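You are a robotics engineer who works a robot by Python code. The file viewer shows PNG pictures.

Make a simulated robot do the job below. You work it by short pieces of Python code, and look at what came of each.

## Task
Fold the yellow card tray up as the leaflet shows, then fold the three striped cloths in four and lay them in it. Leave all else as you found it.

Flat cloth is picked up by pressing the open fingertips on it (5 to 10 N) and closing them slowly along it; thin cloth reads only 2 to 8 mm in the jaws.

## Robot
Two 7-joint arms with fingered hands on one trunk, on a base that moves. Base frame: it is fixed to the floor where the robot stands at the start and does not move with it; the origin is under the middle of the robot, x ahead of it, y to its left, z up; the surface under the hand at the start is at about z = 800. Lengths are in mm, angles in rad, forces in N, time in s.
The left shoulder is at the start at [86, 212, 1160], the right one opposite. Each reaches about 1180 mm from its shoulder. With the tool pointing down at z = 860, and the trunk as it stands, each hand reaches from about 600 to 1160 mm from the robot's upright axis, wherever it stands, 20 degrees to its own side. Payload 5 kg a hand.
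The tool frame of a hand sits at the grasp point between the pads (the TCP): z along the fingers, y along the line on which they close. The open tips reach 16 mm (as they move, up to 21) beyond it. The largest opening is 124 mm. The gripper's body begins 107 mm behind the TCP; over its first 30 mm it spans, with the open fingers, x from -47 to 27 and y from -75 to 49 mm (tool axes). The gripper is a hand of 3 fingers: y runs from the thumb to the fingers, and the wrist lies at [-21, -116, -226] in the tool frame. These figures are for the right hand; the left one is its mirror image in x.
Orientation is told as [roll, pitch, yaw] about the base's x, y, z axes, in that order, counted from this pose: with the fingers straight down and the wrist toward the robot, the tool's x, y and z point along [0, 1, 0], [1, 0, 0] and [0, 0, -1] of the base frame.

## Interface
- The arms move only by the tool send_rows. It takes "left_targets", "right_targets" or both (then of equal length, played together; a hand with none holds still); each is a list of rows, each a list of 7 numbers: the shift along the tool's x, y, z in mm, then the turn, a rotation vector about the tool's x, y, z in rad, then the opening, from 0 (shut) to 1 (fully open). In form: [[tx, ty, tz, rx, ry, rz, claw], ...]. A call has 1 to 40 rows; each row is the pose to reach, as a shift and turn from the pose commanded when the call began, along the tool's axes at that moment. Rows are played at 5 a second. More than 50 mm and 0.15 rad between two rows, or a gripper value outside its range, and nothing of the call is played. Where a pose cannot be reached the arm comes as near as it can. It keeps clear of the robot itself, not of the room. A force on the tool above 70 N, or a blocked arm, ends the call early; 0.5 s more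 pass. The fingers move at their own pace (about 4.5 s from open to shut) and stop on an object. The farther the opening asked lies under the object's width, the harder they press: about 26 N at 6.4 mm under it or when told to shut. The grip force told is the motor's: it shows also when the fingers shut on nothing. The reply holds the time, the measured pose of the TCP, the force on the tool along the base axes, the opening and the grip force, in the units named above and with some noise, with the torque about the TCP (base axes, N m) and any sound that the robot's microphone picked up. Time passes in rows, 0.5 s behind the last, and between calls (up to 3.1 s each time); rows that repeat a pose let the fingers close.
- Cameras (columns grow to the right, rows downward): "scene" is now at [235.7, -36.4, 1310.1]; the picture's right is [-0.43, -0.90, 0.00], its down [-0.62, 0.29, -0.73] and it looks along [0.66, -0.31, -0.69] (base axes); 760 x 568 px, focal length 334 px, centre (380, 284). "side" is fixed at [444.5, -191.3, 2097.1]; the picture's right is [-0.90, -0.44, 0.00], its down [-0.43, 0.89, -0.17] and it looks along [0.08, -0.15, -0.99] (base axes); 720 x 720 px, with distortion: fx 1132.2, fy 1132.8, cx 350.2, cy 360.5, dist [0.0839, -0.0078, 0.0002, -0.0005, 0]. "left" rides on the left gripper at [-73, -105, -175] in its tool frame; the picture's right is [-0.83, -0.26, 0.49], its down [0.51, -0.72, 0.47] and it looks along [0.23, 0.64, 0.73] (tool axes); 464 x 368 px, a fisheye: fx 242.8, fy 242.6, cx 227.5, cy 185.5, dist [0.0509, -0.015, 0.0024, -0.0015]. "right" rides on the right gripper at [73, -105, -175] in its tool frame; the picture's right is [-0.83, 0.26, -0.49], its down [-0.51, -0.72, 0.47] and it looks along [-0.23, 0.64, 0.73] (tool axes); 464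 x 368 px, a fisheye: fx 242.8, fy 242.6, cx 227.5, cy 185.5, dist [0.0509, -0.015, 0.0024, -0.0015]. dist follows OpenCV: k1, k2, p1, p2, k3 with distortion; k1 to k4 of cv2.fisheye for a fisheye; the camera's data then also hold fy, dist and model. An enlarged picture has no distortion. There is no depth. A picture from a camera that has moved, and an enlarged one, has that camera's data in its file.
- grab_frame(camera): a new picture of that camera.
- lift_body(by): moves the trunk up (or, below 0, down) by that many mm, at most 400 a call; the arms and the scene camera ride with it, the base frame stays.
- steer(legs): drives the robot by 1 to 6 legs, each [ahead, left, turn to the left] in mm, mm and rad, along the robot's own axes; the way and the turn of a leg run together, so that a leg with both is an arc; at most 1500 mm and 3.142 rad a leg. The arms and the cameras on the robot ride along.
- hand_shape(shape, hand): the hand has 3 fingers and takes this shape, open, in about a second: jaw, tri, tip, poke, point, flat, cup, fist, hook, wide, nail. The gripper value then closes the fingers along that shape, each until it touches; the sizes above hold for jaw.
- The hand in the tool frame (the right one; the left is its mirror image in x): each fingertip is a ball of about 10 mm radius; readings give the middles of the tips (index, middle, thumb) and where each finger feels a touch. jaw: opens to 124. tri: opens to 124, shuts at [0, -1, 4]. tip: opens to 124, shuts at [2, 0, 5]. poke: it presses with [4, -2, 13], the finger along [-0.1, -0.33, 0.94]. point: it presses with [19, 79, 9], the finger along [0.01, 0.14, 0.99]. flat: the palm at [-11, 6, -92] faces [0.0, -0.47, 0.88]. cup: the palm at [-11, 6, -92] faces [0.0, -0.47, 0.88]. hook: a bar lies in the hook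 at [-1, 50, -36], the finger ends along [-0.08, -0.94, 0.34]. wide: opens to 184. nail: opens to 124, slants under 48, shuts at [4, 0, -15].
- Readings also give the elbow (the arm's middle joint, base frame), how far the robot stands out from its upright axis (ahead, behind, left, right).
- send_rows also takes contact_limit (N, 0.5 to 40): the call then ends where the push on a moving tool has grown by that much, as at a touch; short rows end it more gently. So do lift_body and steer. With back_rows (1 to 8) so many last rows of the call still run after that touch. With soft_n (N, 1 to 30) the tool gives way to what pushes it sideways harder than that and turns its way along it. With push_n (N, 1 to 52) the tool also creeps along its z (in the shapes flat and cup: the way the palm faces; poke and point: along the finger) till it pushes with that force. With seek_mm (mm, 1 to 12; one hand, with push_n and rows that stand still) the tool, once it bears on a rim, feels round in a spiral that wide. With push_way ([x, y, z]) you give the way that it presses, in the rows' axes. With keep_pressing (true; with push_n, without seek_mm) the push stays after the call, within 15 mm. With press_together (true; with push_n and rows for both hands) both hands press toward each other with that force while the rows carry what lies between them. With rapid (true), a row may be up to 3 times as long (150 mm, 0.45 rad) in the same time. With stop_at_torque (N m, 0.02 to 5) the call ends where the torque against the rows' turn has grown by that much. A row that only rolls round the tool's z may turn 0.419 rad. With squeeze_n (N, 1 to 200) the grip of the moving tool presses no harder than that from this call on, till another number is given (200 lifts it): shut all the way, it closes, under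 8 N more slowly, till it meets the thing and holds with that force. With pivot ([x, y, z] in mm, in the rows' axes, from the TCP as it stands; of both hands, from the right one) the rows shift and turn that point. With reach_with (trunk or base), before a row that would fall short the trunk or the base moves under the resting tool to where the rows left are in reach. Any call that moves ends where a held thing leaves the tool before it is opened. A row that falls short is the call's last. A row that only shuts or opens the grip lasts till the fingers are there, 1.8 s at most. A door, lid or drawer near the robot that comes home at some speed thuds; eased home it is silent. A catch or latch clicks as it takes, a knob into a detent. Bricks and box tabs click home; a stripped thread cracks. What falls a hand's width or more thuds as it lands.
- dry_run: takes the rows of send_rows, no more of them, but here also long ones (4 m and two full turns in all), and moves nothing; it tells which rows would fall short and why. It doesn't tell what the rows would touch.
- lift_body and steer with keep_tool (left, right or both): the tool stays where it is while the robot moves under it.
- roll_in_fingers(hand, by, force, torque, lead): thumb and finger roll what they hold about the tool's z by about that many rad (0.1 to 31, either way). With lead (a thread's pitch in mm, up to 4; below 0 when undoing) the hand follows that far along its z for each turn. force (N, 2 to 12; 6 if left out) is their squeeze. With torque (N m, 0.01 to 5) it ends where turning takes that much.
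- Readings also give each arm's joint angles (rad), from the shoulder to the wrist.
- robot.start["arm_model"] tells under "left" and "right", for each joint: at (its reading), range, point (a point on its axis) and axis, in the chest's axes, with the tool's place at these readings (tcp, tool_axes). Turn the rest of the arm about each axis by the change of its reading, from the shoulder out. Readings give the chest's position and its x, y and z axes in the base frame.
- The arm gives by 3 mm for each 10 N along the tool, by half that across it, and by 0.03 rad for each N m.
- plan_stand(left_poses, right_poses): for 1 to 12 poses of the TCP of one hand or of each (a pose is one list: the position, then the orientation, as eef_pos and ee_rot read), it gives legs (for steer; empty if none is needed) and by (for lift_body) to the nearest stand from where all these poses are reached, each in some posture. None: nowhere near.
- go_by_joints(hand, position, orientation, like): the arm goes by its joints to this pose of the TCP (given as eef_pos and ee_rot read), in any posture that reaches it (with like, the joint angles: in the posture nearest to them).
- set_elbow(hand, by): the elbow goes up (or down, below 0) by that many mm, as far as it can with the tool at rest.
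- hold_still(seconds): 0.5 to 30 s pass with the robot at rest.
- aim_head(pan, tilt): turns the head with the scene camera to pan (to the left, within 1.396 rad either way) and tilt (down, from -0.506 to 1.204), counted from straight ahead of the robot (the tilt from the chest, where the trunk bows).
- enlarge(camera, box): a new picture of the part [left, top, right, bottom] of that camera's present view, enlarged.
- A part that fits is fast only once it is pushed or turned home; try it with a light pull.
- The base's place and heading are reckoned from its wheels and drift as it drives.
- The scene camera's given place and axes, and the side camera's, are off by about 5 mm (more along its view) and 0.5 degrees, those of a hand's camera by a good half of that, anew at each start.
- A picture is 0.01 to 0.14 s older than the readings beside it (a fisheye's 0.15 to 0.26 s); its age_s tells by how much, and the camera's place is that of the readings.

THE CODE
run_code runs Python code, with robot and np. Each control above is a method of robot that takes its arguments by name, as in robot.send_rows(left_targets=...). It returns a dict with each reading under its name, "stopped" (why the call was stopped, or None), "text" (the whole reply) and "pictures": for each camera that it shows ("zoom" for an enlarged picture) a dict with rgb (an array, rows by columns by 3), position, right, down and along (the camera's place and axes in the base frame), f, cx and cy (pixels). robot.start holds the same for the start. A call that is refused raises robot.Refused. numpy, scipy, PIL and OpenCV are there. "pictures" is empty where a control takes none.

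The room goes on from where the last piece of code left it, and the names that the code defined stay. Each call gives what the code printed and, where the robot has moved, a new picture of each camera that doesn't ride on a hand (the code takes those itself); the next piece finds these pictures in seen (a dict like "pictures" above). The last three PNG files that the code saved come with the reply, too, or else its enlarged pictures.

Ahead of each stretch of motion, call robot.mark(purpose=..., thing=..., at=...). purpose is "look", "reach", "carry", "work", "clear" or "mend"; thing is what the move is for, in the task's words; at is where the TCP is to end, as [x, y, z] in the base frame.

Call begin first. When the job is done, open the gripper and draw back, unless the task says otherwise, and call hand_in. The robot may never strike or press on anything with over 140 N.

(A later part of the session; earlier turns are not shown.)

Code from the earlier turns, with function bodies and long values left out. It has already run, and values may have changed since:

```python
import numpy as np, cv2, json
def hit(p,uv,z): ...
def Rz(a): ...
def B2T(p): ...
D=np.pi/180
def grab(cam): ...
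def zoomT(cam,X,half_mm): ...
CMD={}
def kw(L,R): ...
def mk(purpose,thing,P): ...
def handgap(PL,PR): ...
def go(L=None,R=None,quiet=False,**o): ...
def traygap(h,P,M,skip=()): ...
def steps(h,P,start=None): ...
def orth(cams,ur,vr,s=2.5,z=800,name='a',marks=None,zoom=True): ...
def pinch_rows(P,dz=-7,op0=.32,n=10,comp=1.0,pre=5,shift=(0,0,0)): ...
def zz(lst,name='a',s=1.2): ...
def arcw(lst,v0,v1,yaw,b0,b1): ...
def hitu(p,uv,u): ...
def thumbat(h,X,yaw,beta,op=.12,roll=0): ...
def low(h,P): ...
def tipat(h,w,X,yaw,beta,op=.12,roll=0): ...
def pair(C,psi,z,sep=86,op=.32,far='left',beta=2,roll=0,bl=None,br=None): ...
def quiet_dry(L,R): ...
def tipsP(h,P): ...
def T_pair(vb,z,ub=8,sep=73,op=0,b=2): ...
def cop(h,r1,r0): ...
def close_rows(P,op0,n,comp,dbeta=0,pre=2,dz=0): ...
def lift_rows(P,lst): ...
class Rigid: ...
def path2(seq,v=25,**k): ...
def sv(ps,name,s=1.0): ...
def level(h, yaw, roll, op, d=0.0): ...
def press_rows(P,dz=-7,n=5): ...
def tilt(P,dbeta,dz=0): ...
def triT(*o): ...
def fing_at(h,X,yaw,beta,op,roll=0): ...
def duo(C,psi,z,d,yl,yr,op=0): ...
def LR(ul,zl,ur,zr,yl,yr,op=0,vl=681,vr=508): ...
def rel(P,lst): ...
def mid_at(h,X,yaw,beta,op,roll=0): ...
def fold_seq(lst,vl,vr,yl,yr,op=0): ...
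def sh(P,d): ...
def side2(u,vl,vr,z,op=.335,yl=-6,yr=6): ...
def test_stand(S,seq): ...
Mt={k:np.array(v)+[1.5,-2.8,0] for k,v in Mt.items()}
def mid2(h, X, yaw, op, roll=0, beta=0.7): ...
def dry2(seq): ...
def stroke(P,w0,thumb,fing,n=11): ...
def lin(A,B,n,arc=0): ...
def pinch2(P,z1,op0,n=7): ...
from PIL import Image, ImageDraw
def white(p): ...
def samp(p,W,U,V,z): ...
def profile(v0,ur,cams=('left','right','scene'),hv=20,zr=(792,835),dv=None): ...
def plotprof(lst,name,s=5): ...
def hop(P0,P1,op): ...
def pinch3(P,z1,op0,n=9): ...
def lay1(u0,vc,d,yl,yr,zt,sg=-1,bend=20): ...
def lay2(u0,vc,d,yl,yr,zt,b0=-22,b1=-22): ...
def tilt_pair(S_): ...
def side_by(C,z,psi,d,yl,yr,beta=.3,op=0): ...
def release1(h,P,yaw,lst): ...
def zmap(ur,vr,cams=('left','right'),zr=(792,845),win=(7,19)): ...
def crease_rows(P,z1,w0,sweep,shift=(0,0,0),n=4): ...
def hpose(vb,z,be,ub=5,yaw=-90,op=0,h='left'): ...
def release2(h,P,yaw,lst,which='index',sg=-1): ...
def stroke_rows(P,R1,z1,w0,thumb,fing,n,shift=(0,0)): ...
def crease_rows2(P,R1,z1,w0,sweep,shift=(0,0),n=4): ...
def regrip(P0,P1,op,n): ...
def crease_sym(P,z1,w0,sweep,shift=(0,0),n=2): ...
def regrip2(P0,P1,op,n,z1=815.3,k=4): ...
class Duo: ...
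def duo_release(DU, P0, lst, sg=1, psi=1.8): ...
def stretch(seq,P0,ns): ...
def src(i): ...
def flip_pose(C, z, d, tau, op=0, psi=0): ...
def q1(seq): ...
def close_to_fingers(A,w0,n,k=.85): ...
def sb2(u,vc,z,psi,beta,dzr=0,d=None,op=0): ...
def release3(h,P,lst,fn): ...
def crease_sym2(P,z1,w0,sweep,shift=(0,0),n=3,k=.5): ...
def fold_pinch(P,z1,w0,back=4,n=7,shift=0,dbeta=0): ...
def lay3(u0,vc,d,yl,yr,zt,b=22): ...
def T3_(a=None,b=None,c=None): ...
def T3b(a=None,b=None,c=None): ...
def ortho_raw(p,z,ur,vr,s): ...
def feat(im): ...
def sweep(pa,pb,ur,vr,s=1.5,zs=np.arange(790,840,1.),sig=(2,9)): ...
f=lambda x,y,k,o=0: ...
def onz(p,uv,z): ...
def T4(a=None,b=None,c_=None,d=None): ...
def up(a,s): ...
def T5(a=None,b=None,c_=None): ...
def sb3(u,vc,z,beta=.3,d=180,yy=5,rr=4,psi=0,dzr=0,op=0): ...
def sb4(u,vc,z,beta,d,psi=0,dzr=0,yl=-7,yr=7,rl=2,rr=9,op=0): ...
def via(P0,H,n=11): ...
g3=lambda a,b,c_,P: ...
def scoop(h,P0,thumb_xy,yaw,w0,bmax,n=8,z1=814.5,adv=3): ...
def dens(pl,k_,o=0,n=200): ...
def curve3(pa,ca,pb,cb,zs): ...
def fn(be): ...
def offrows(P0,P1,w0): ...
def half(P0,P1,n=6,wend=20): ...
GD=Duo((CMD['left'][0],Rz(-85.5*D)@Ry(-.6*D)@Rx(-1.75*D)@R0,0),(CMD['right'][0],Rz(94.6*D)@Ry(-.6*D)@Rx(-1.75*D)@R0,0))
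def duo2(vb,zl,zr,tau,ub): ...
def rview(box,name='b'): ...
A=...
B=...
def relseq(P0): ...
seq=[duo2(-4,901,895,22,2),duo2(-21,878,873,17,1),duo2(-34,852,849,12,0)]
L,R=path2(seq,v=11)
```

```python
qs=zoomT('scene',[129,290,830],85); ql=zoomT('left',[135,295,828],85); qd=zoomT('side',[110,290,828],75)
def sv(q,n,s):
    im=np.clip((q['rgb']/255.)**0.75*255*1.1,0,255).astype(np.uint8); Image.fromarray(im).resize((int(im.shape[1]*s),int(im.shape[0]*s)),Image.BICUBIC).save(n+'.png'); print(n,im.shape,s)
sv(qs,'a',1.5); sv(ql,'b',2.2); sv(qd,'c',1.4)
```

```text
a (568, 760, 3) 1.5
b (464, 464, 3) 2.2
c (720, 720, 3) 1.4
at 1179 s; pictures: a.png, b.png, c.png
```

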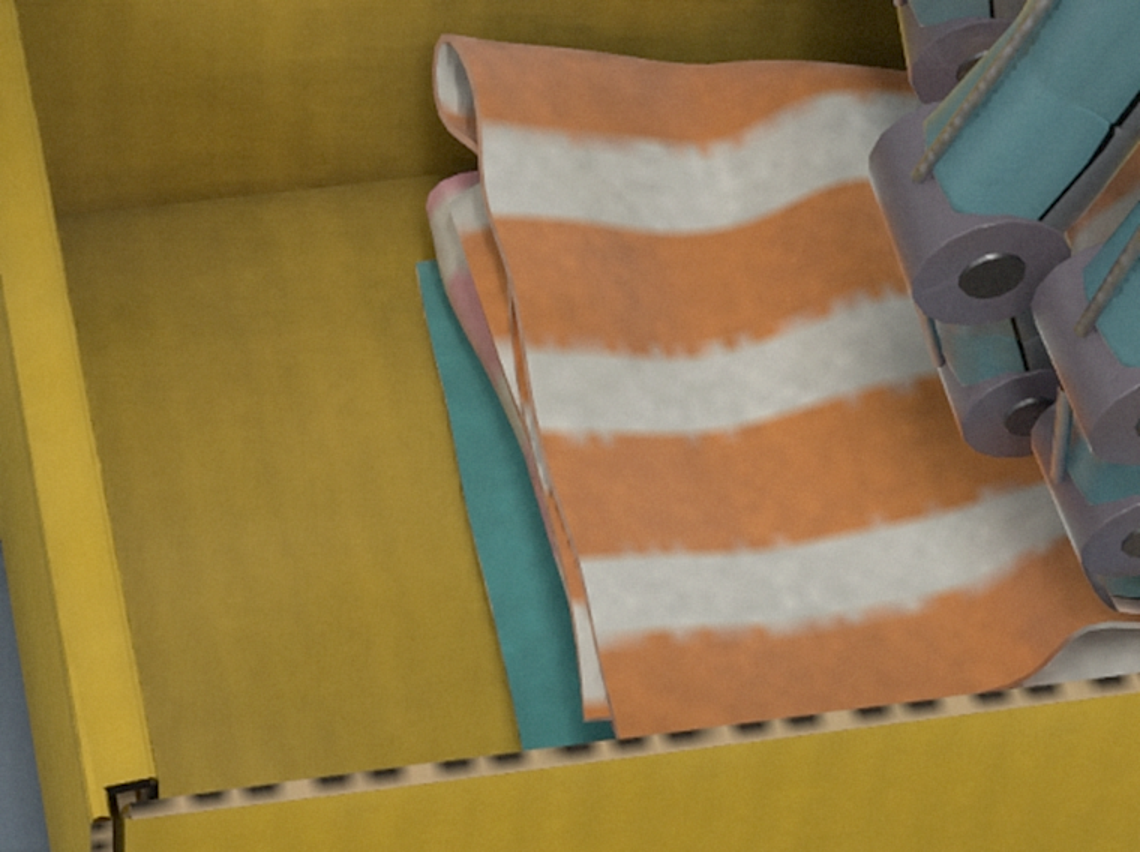

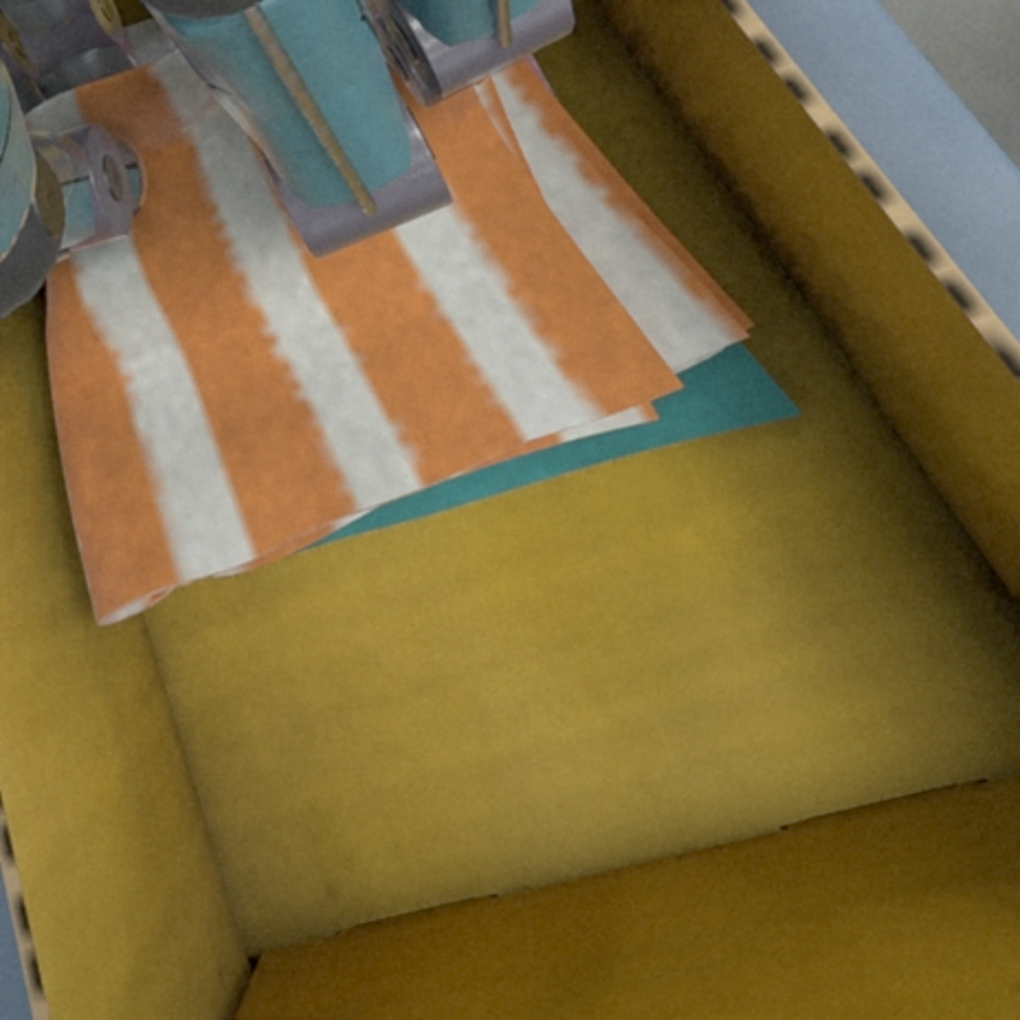

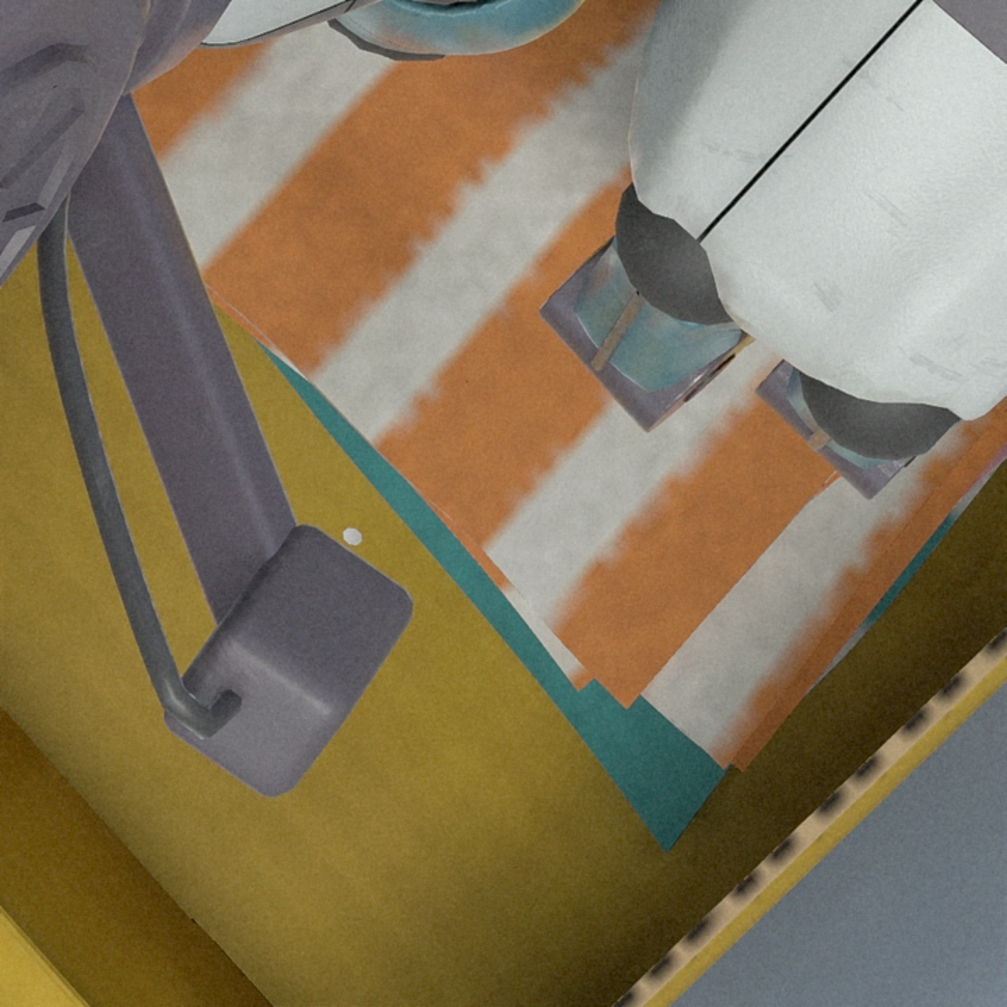

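```python
P=lambda uv,s: np.array([uv],float)/s
for nm,l,d in [('top',(682,388),(628,708)),('2nd',(657,418),(578,689)),('3rd',(748,335),(726,769)),('bottom',(753,326),(742,770)),('green',(799,413),(670,852))]:
    print(nm,triT((ql,P(l,2.2)),(qd,P(d,1.4))))
print('top far',triT((ql,P((100,622),2.2)),(qs,P((444,37),1.5))))
print('2nd corner',triT((ql,P((657,418),2.2)),(qs,P((586,720),1.5))))
print('low far', B2T(hit(qs,P((452,205),1.5),826)[0]))
```

```text
top (array([ 78. , 297.5, 813. ]), [0.3, 0.3])
2nd (array([ 84.8, 301.1, 812.3]), [0.3, 0.3])
3rd (array([ 62.2, 292.6, 812.6]), [0.3, 0.3])
bottom (array([ 60.5, 291.3, 812.1]), [0.1, 0.1])
green (array([ 59.4, 309.2, 796.6]), [0.0, 0.0])
top far (array([196.2, 299.3, 846.3]), [2.0, 2.0])
2nd corner (array([ 84.7, 297.9, 821.5]), [1.9, 1.9])
low far [177.48 298.75 826.  ]
at 1179 s; pictures: none, as the robot has not moved
```

```python
P0=(CMD['left'],CMD['right']); seq=relseq(P0)
L,R=stretch(seq,P0,[2,2,1,1,1,1,1,2,2,1,1])
print(min(traygap('left',p,Mt,('floor',)) for p in L),min(traygap('right',p,Mt,('floor',)) for p in R),min(handgap(a,b)[0] for a,b in zip(L,R)),steps('left',L),steps('right',R))
t=quiet_dry(L,R); print(t)
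if 'every row' in t:
    mk('clear','orange striped cloth',R)
    r=go(L,R)
    zz([('scene',[129,250,830],130),('side',[129,250,830],150)],'a',1.2)
    zz([('left',[140,260,825],120),('right',[120,240,830],120)],'b',1.6)
```

```text
(9.1, 'middle0', 'Rin') (14.6, 'thumb2', 'Rin') 13.8 (np.float64(26.0), np.float64(0.12217304763960304)) (np.float64(26.0), np.float64(0.12217304763960304))
every row is in reach
t 1183.0 stopped None
  left T [169.21 193.83 940.5 ] rpy [ -1.89  -0.17 -86.48] F [-0.11 -0.26  0.  ] w 30.2 g 0.1 elb [  49.  707. 1022.]
  right T [ 98.81 190.62 939.9 ] rpy [-1.6  -0.29 93.32] F [-0.6   0.39 -0.7 ] w 29.9 g 0.0 elb [-198. -220. 1078.]
   > left joints allow a turn about the tool's z of: [2.618, -1.571]
   > right joints allow a turn about the tool's z of: [2.793, -1.396]
at 1183 s; pictures: scene, side, a.png, b.png
```

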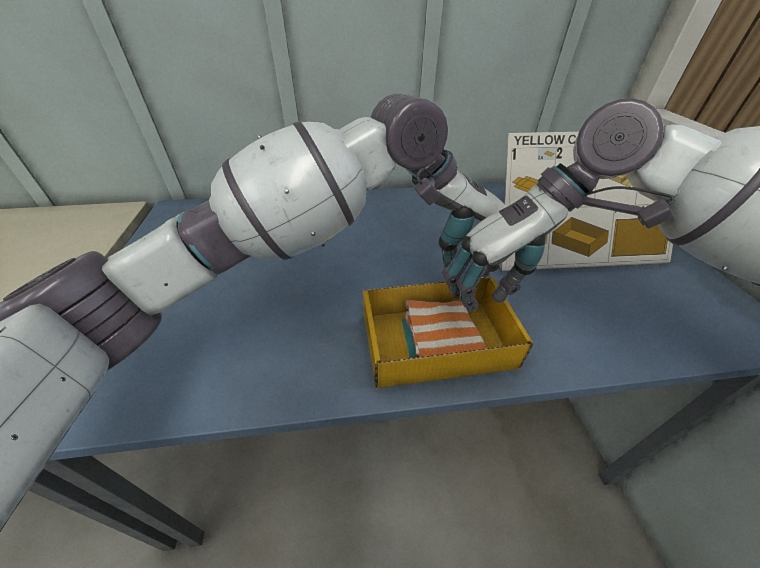

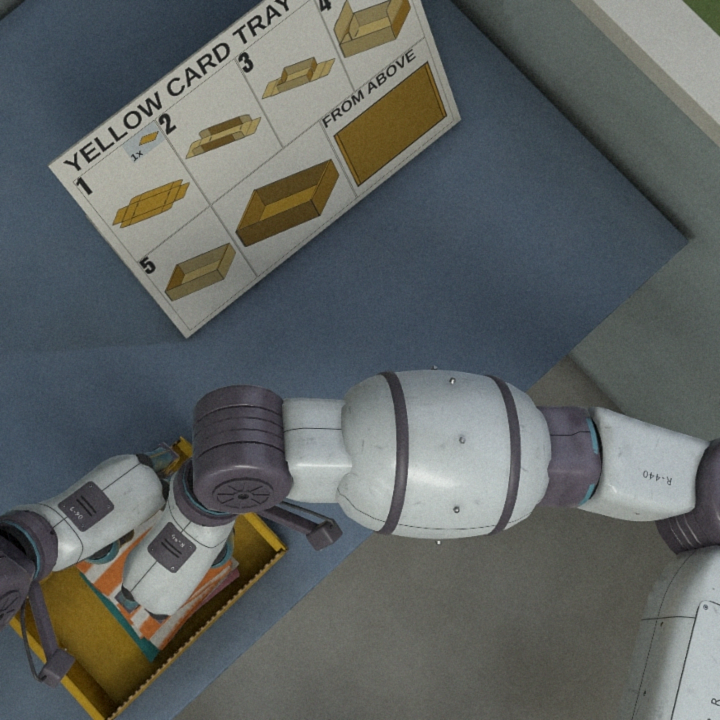

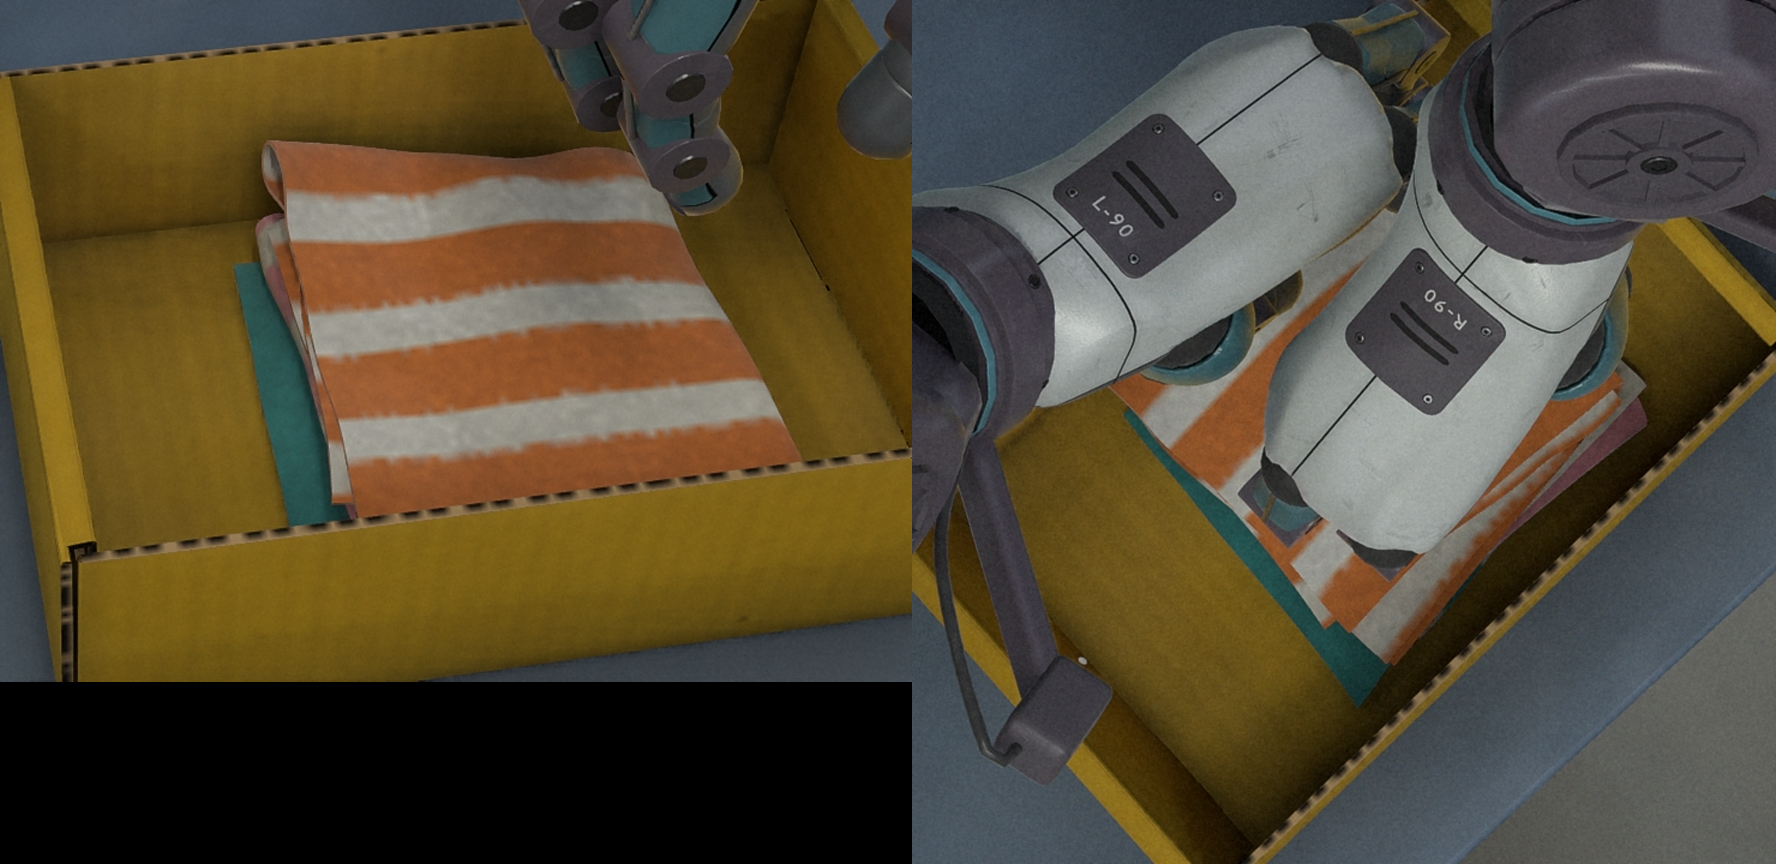

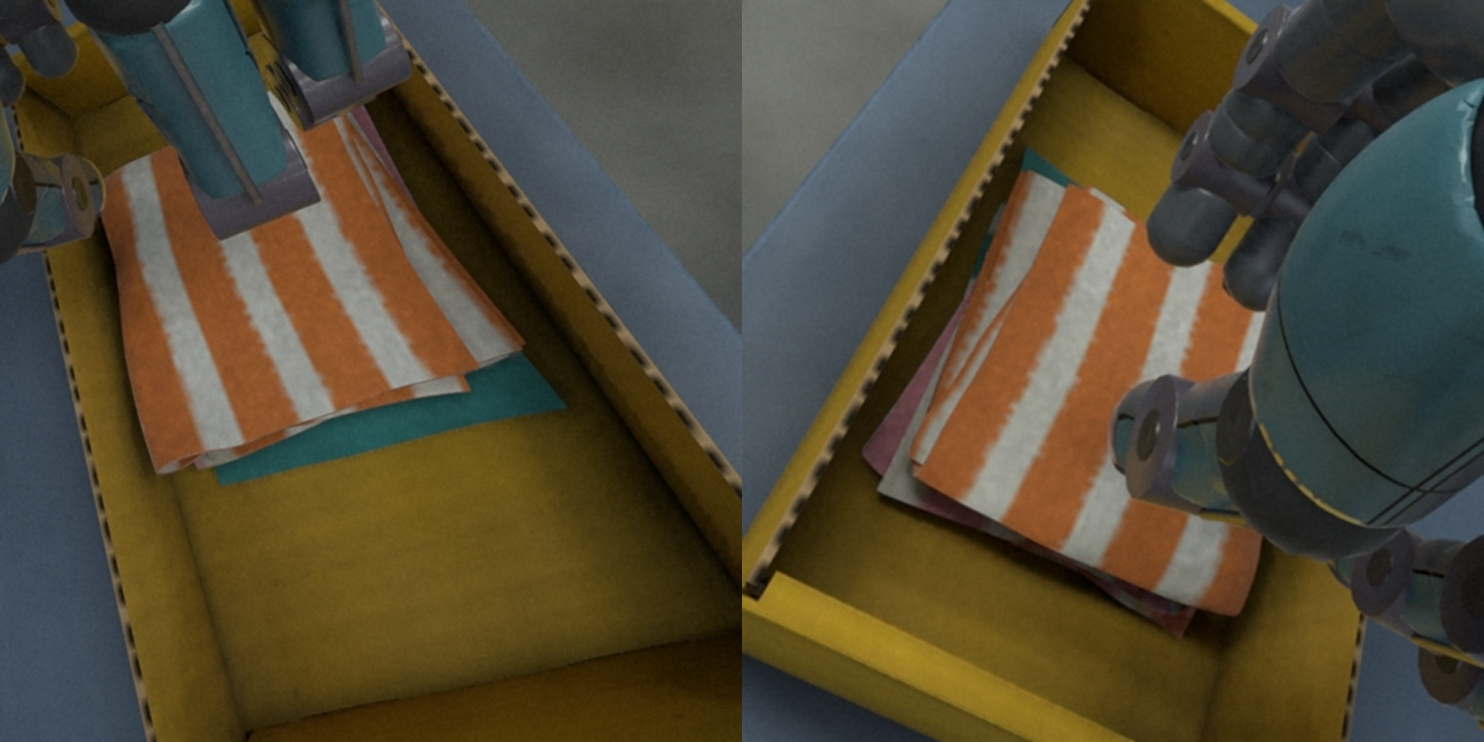

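```python
qs=zoomT('scene',[129,243,835],150); qr=zoomT('right',[135,190,835],95); ql=zoomT('left',[130,330,830],110)
sv(qs,'a',1.8); sv(qr,'b',2.2); sv(ql,'c',2.2)
```

```text
a (568, 760, 3) 1.8
b (464, 464, 3) 2.2
c (464, 464, 3) 2.2
at 1183 s; pictures: a.png, b.png, c.png
```

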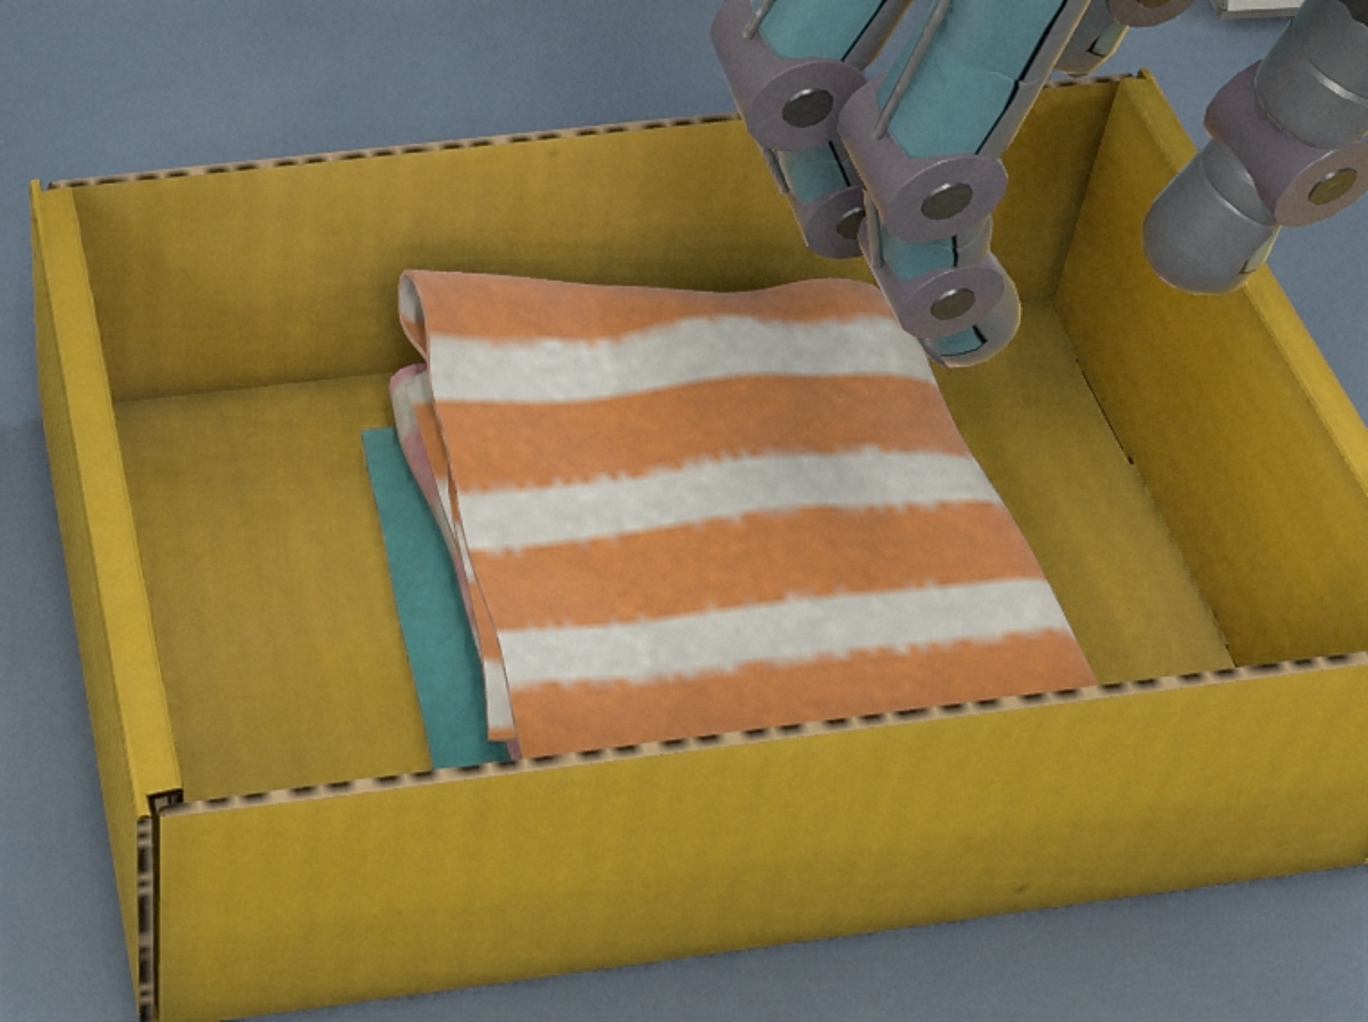

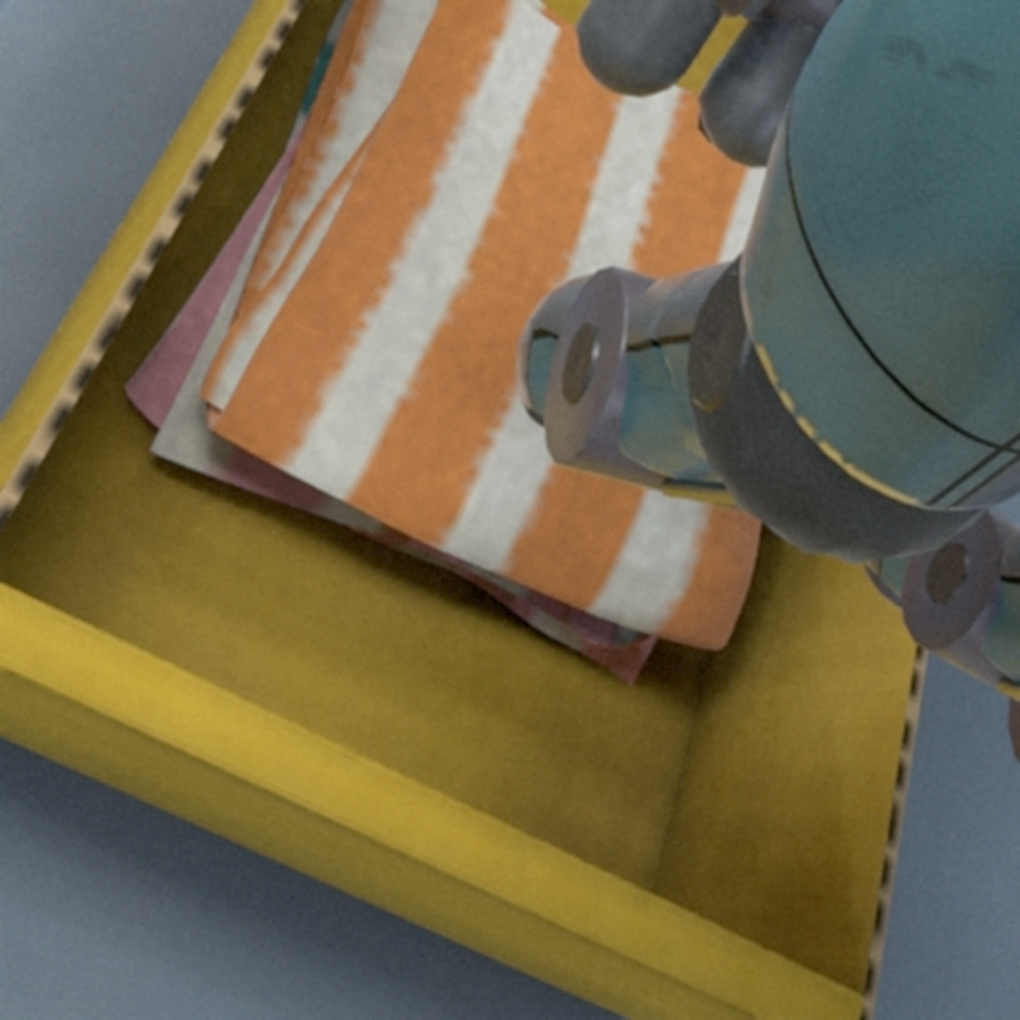

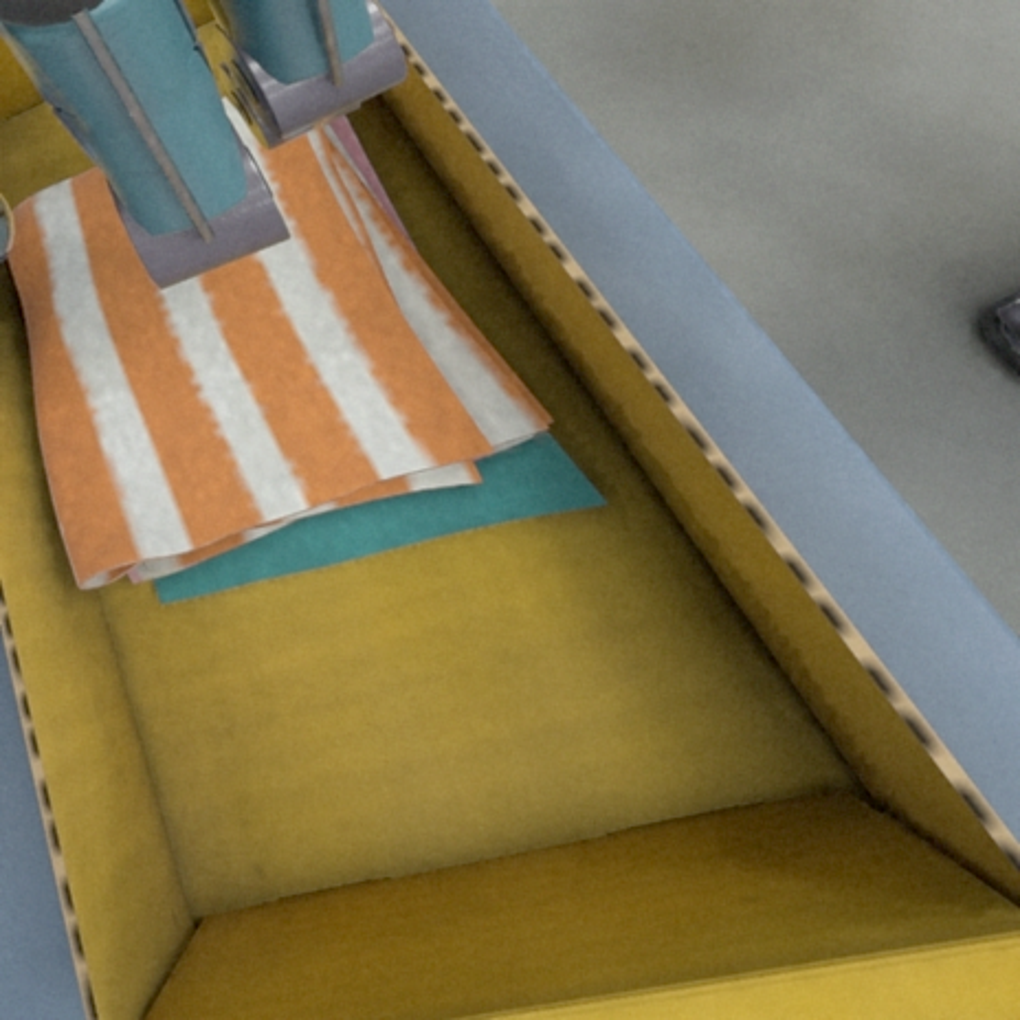

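```python
l0,r0=CMD['left'],CMD['right']
def sh(P,d,yaw,op): return (P[0]+np.array(d,float),Rz(yaw*D)@P[1],op)
seq=[(sh(l0,[4,25,35],0,.4),sh(r0,[-22,-12,30],0,.4)),
     (sh(l0,[-5,140,75],10,.75),sh(r0,[-55,-70,62],-10,.75)),
     (sh(l0,[-70,300,90],25,1.),sh(r0,[-90,-140,80],-25,1.))]
L,R=path2(seq,v=32); print(len(L),min(handgap(a,b)[0] for a,b in zip(L,R)),min(traygap('left',p,Mt) for p in L),min(traygap('right',p,Mt) for p in R))
print(L[-1][0],R[-1][0],steps('left',L),steps('right',R))
print(robot.dry_run(**kw(L,R))['text'][:900])
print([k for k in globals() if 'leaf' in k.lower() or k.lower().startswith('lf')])
```

```text
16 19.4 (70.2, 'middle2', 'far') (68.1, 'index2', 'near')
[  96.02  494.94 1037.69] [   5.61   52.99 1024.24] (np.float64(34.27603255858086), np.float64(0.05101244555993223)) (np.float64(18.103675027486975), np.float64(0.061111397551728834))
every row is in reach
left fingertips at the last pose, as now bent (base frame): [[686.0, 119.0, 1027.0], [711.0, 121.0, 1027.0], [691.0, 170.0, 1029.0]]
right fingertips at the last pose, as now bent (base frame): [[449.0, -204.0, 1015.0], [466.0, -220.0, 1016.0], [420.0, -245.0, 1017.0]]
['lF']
at 1183 s; pictures: scene, side
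```

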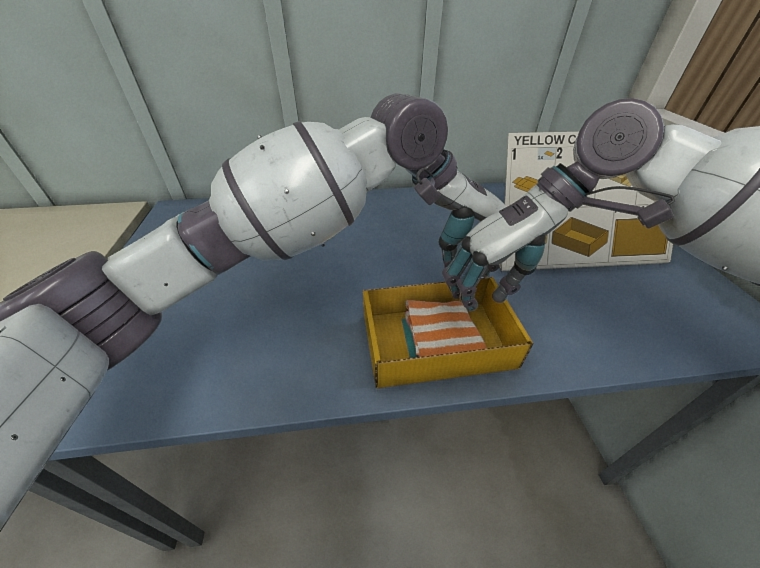

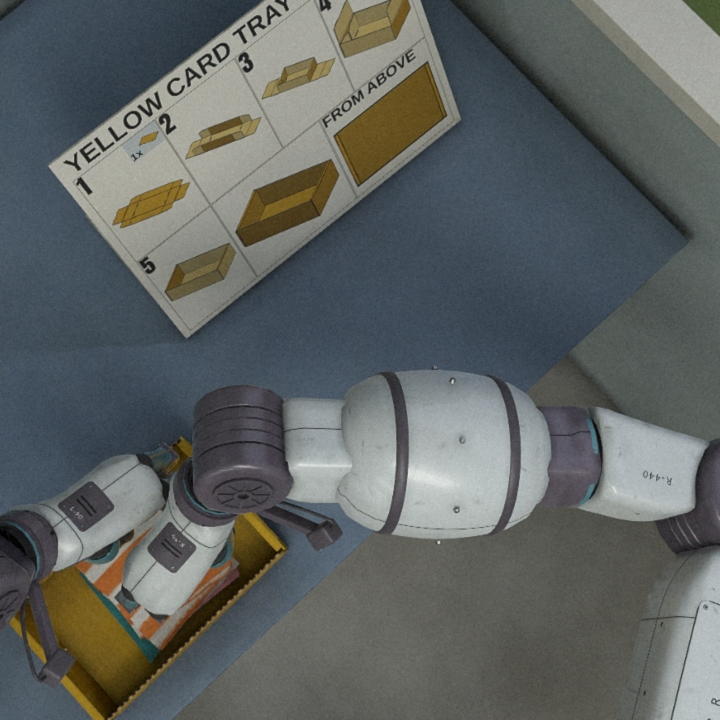

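```python
sd=grab('side'); sc=grab('scene')
print('table right front corner',B2T(hit(sd,np.array([[690,238.]]),798.3)[0]))
print('wall foot (scene)',[B2T(hit(sc,np.array([uv],float),0)[0]).round(0) for uv in ([572,402],[640,545])])
print('leaflet corners',[B2T(hit(sd,np.array([uv],float),798.3)[0]).round(0) for uv in ([187,337],[460,123])])
print(robot.hold_still.__doc__)
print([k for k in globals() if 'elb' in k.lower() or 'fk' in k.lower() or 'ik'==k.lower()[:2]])
```

```text
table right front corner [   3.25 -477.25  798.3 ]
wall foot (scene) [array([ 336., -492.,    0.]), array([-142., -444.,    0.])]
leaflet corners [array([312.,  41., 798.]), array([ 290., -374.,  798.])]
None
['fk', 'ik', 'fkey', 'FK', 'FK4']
at 1183 s; pictures: none, as the robot has not moved
```

```python
mk('clear','yellow card tray',R)
r=go(L,R)
zz([('scene',[129,243,835],160),('side',[129,243,835],170)],'a',1.2)
zz([('left',[129,200,835],140),('right',[129,290,835],140)],'b',1.8)
```

```text
t 1187.4 stopped None
  left T [  97.66  493.19 1032.1 ] rpy [ -1.72   0.   -61.55] F [-0.24 -0.21 -0.1 ] w 124.7 g 0.0 elb [ -88.  977. 1067.]
  right T [   8.57   51.59 1020.6 ] rpy [-2.01 -0.29 68.57] F [-0.66  0.26 -0.6 ] w 118.6 g 0.1 elb [-406. -275. 1183.]
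   > left joints allow a turn about the tool's z of: [3.316, -2.793]
   > right joints allow a turn about the tool's z of: [1.047, -2.793]
at 1187 s; pictures: scene, side, a.png, b.png
```

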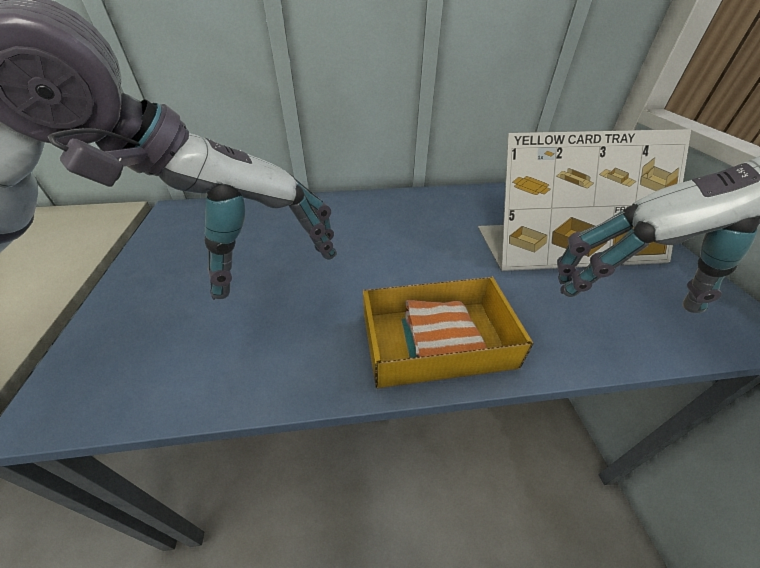

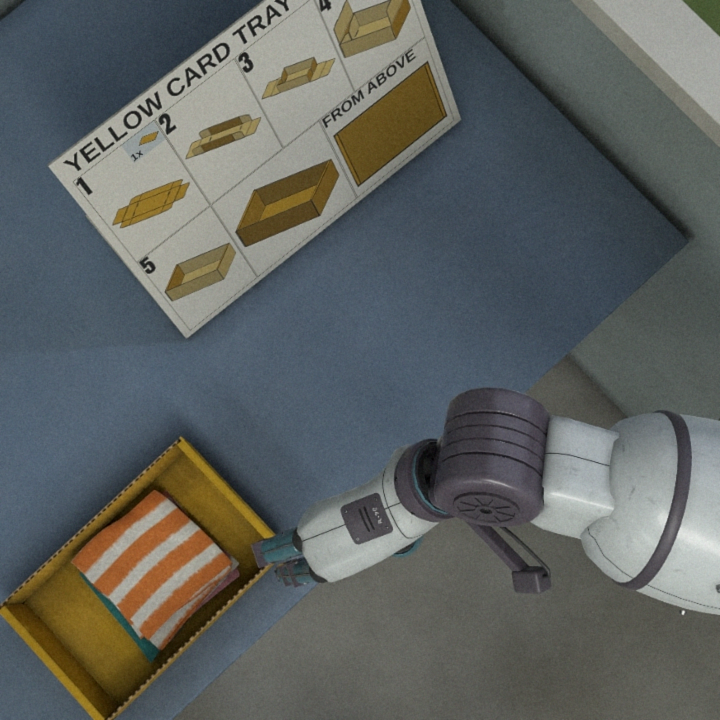

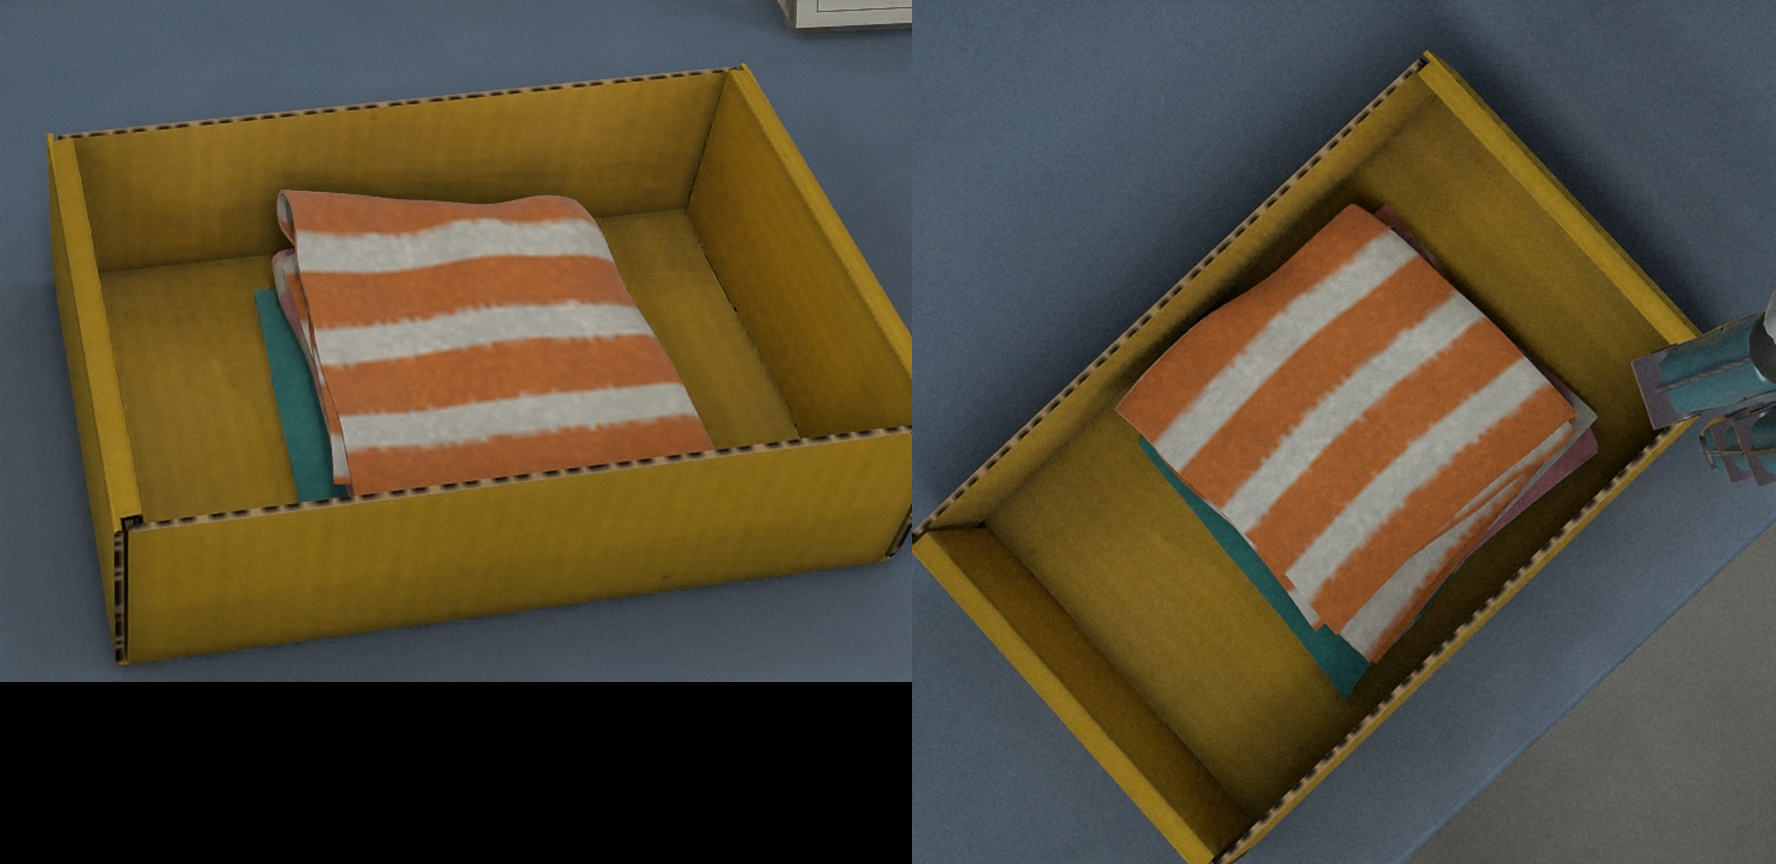

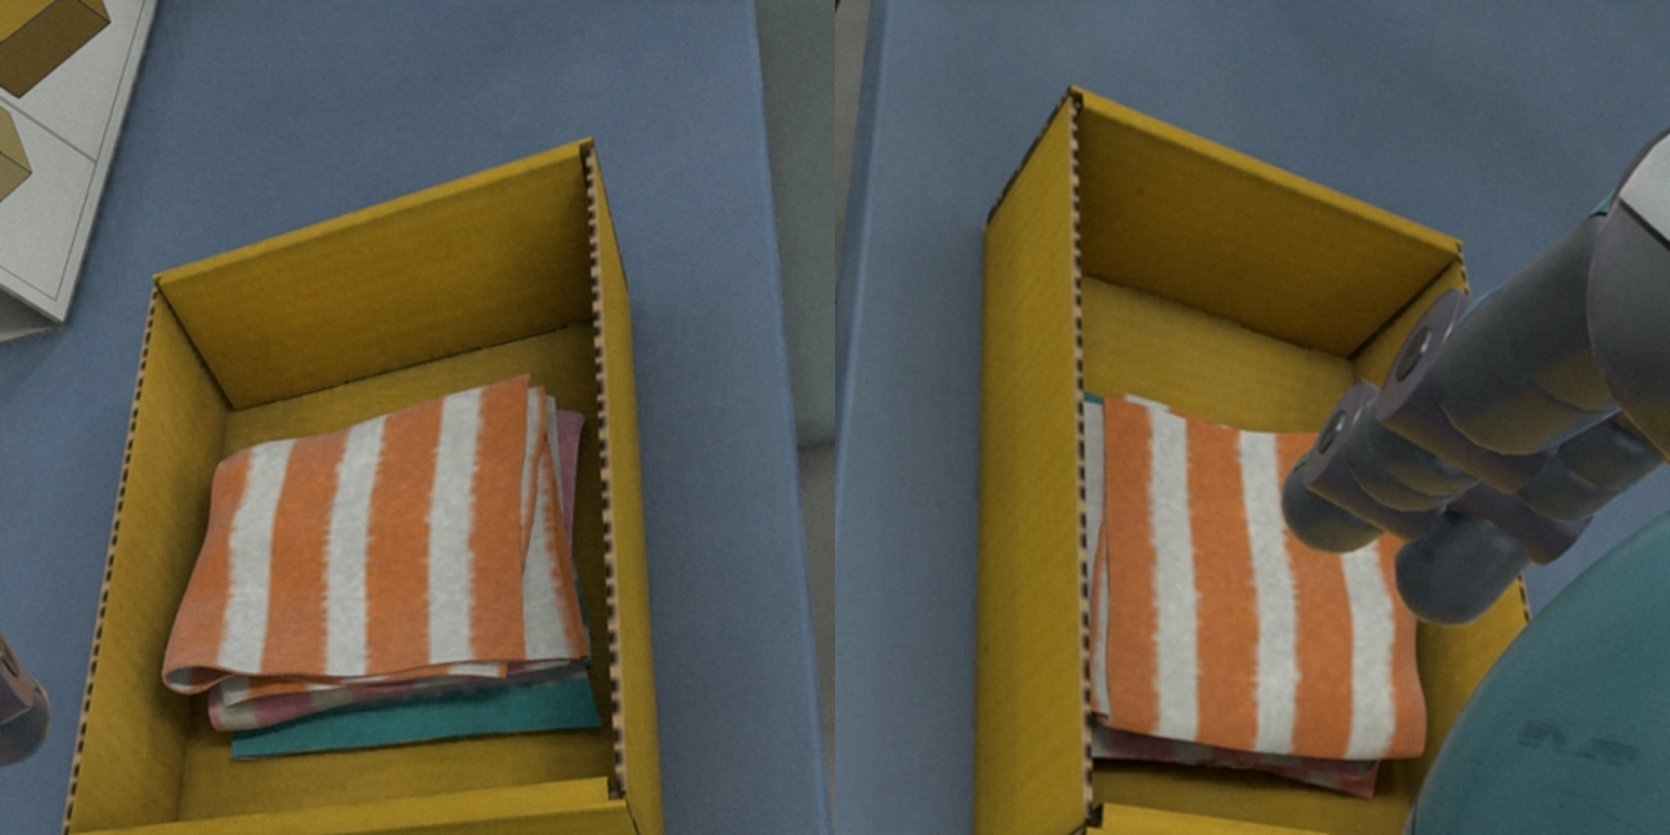

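```python
s0=robot.start['pictures']['side']['rgb']; s1=robot.grab_frame(camera='side')['pictures']['side']['rgb']
Image.fromarray(np.hstack([s0,s1])).save('a.png')
ql=zoomT('left',[130,297,820],80); sv(ql,'b',2.4)
qr=zoomT('right',[130,180,820],80); sv(qr,'c',2.4)
```

```text
b (464, 464, 3) 2.4
c (464, 464, 3) 2.4
at 1187 s; pictures: a.png, b.png, c.png
```

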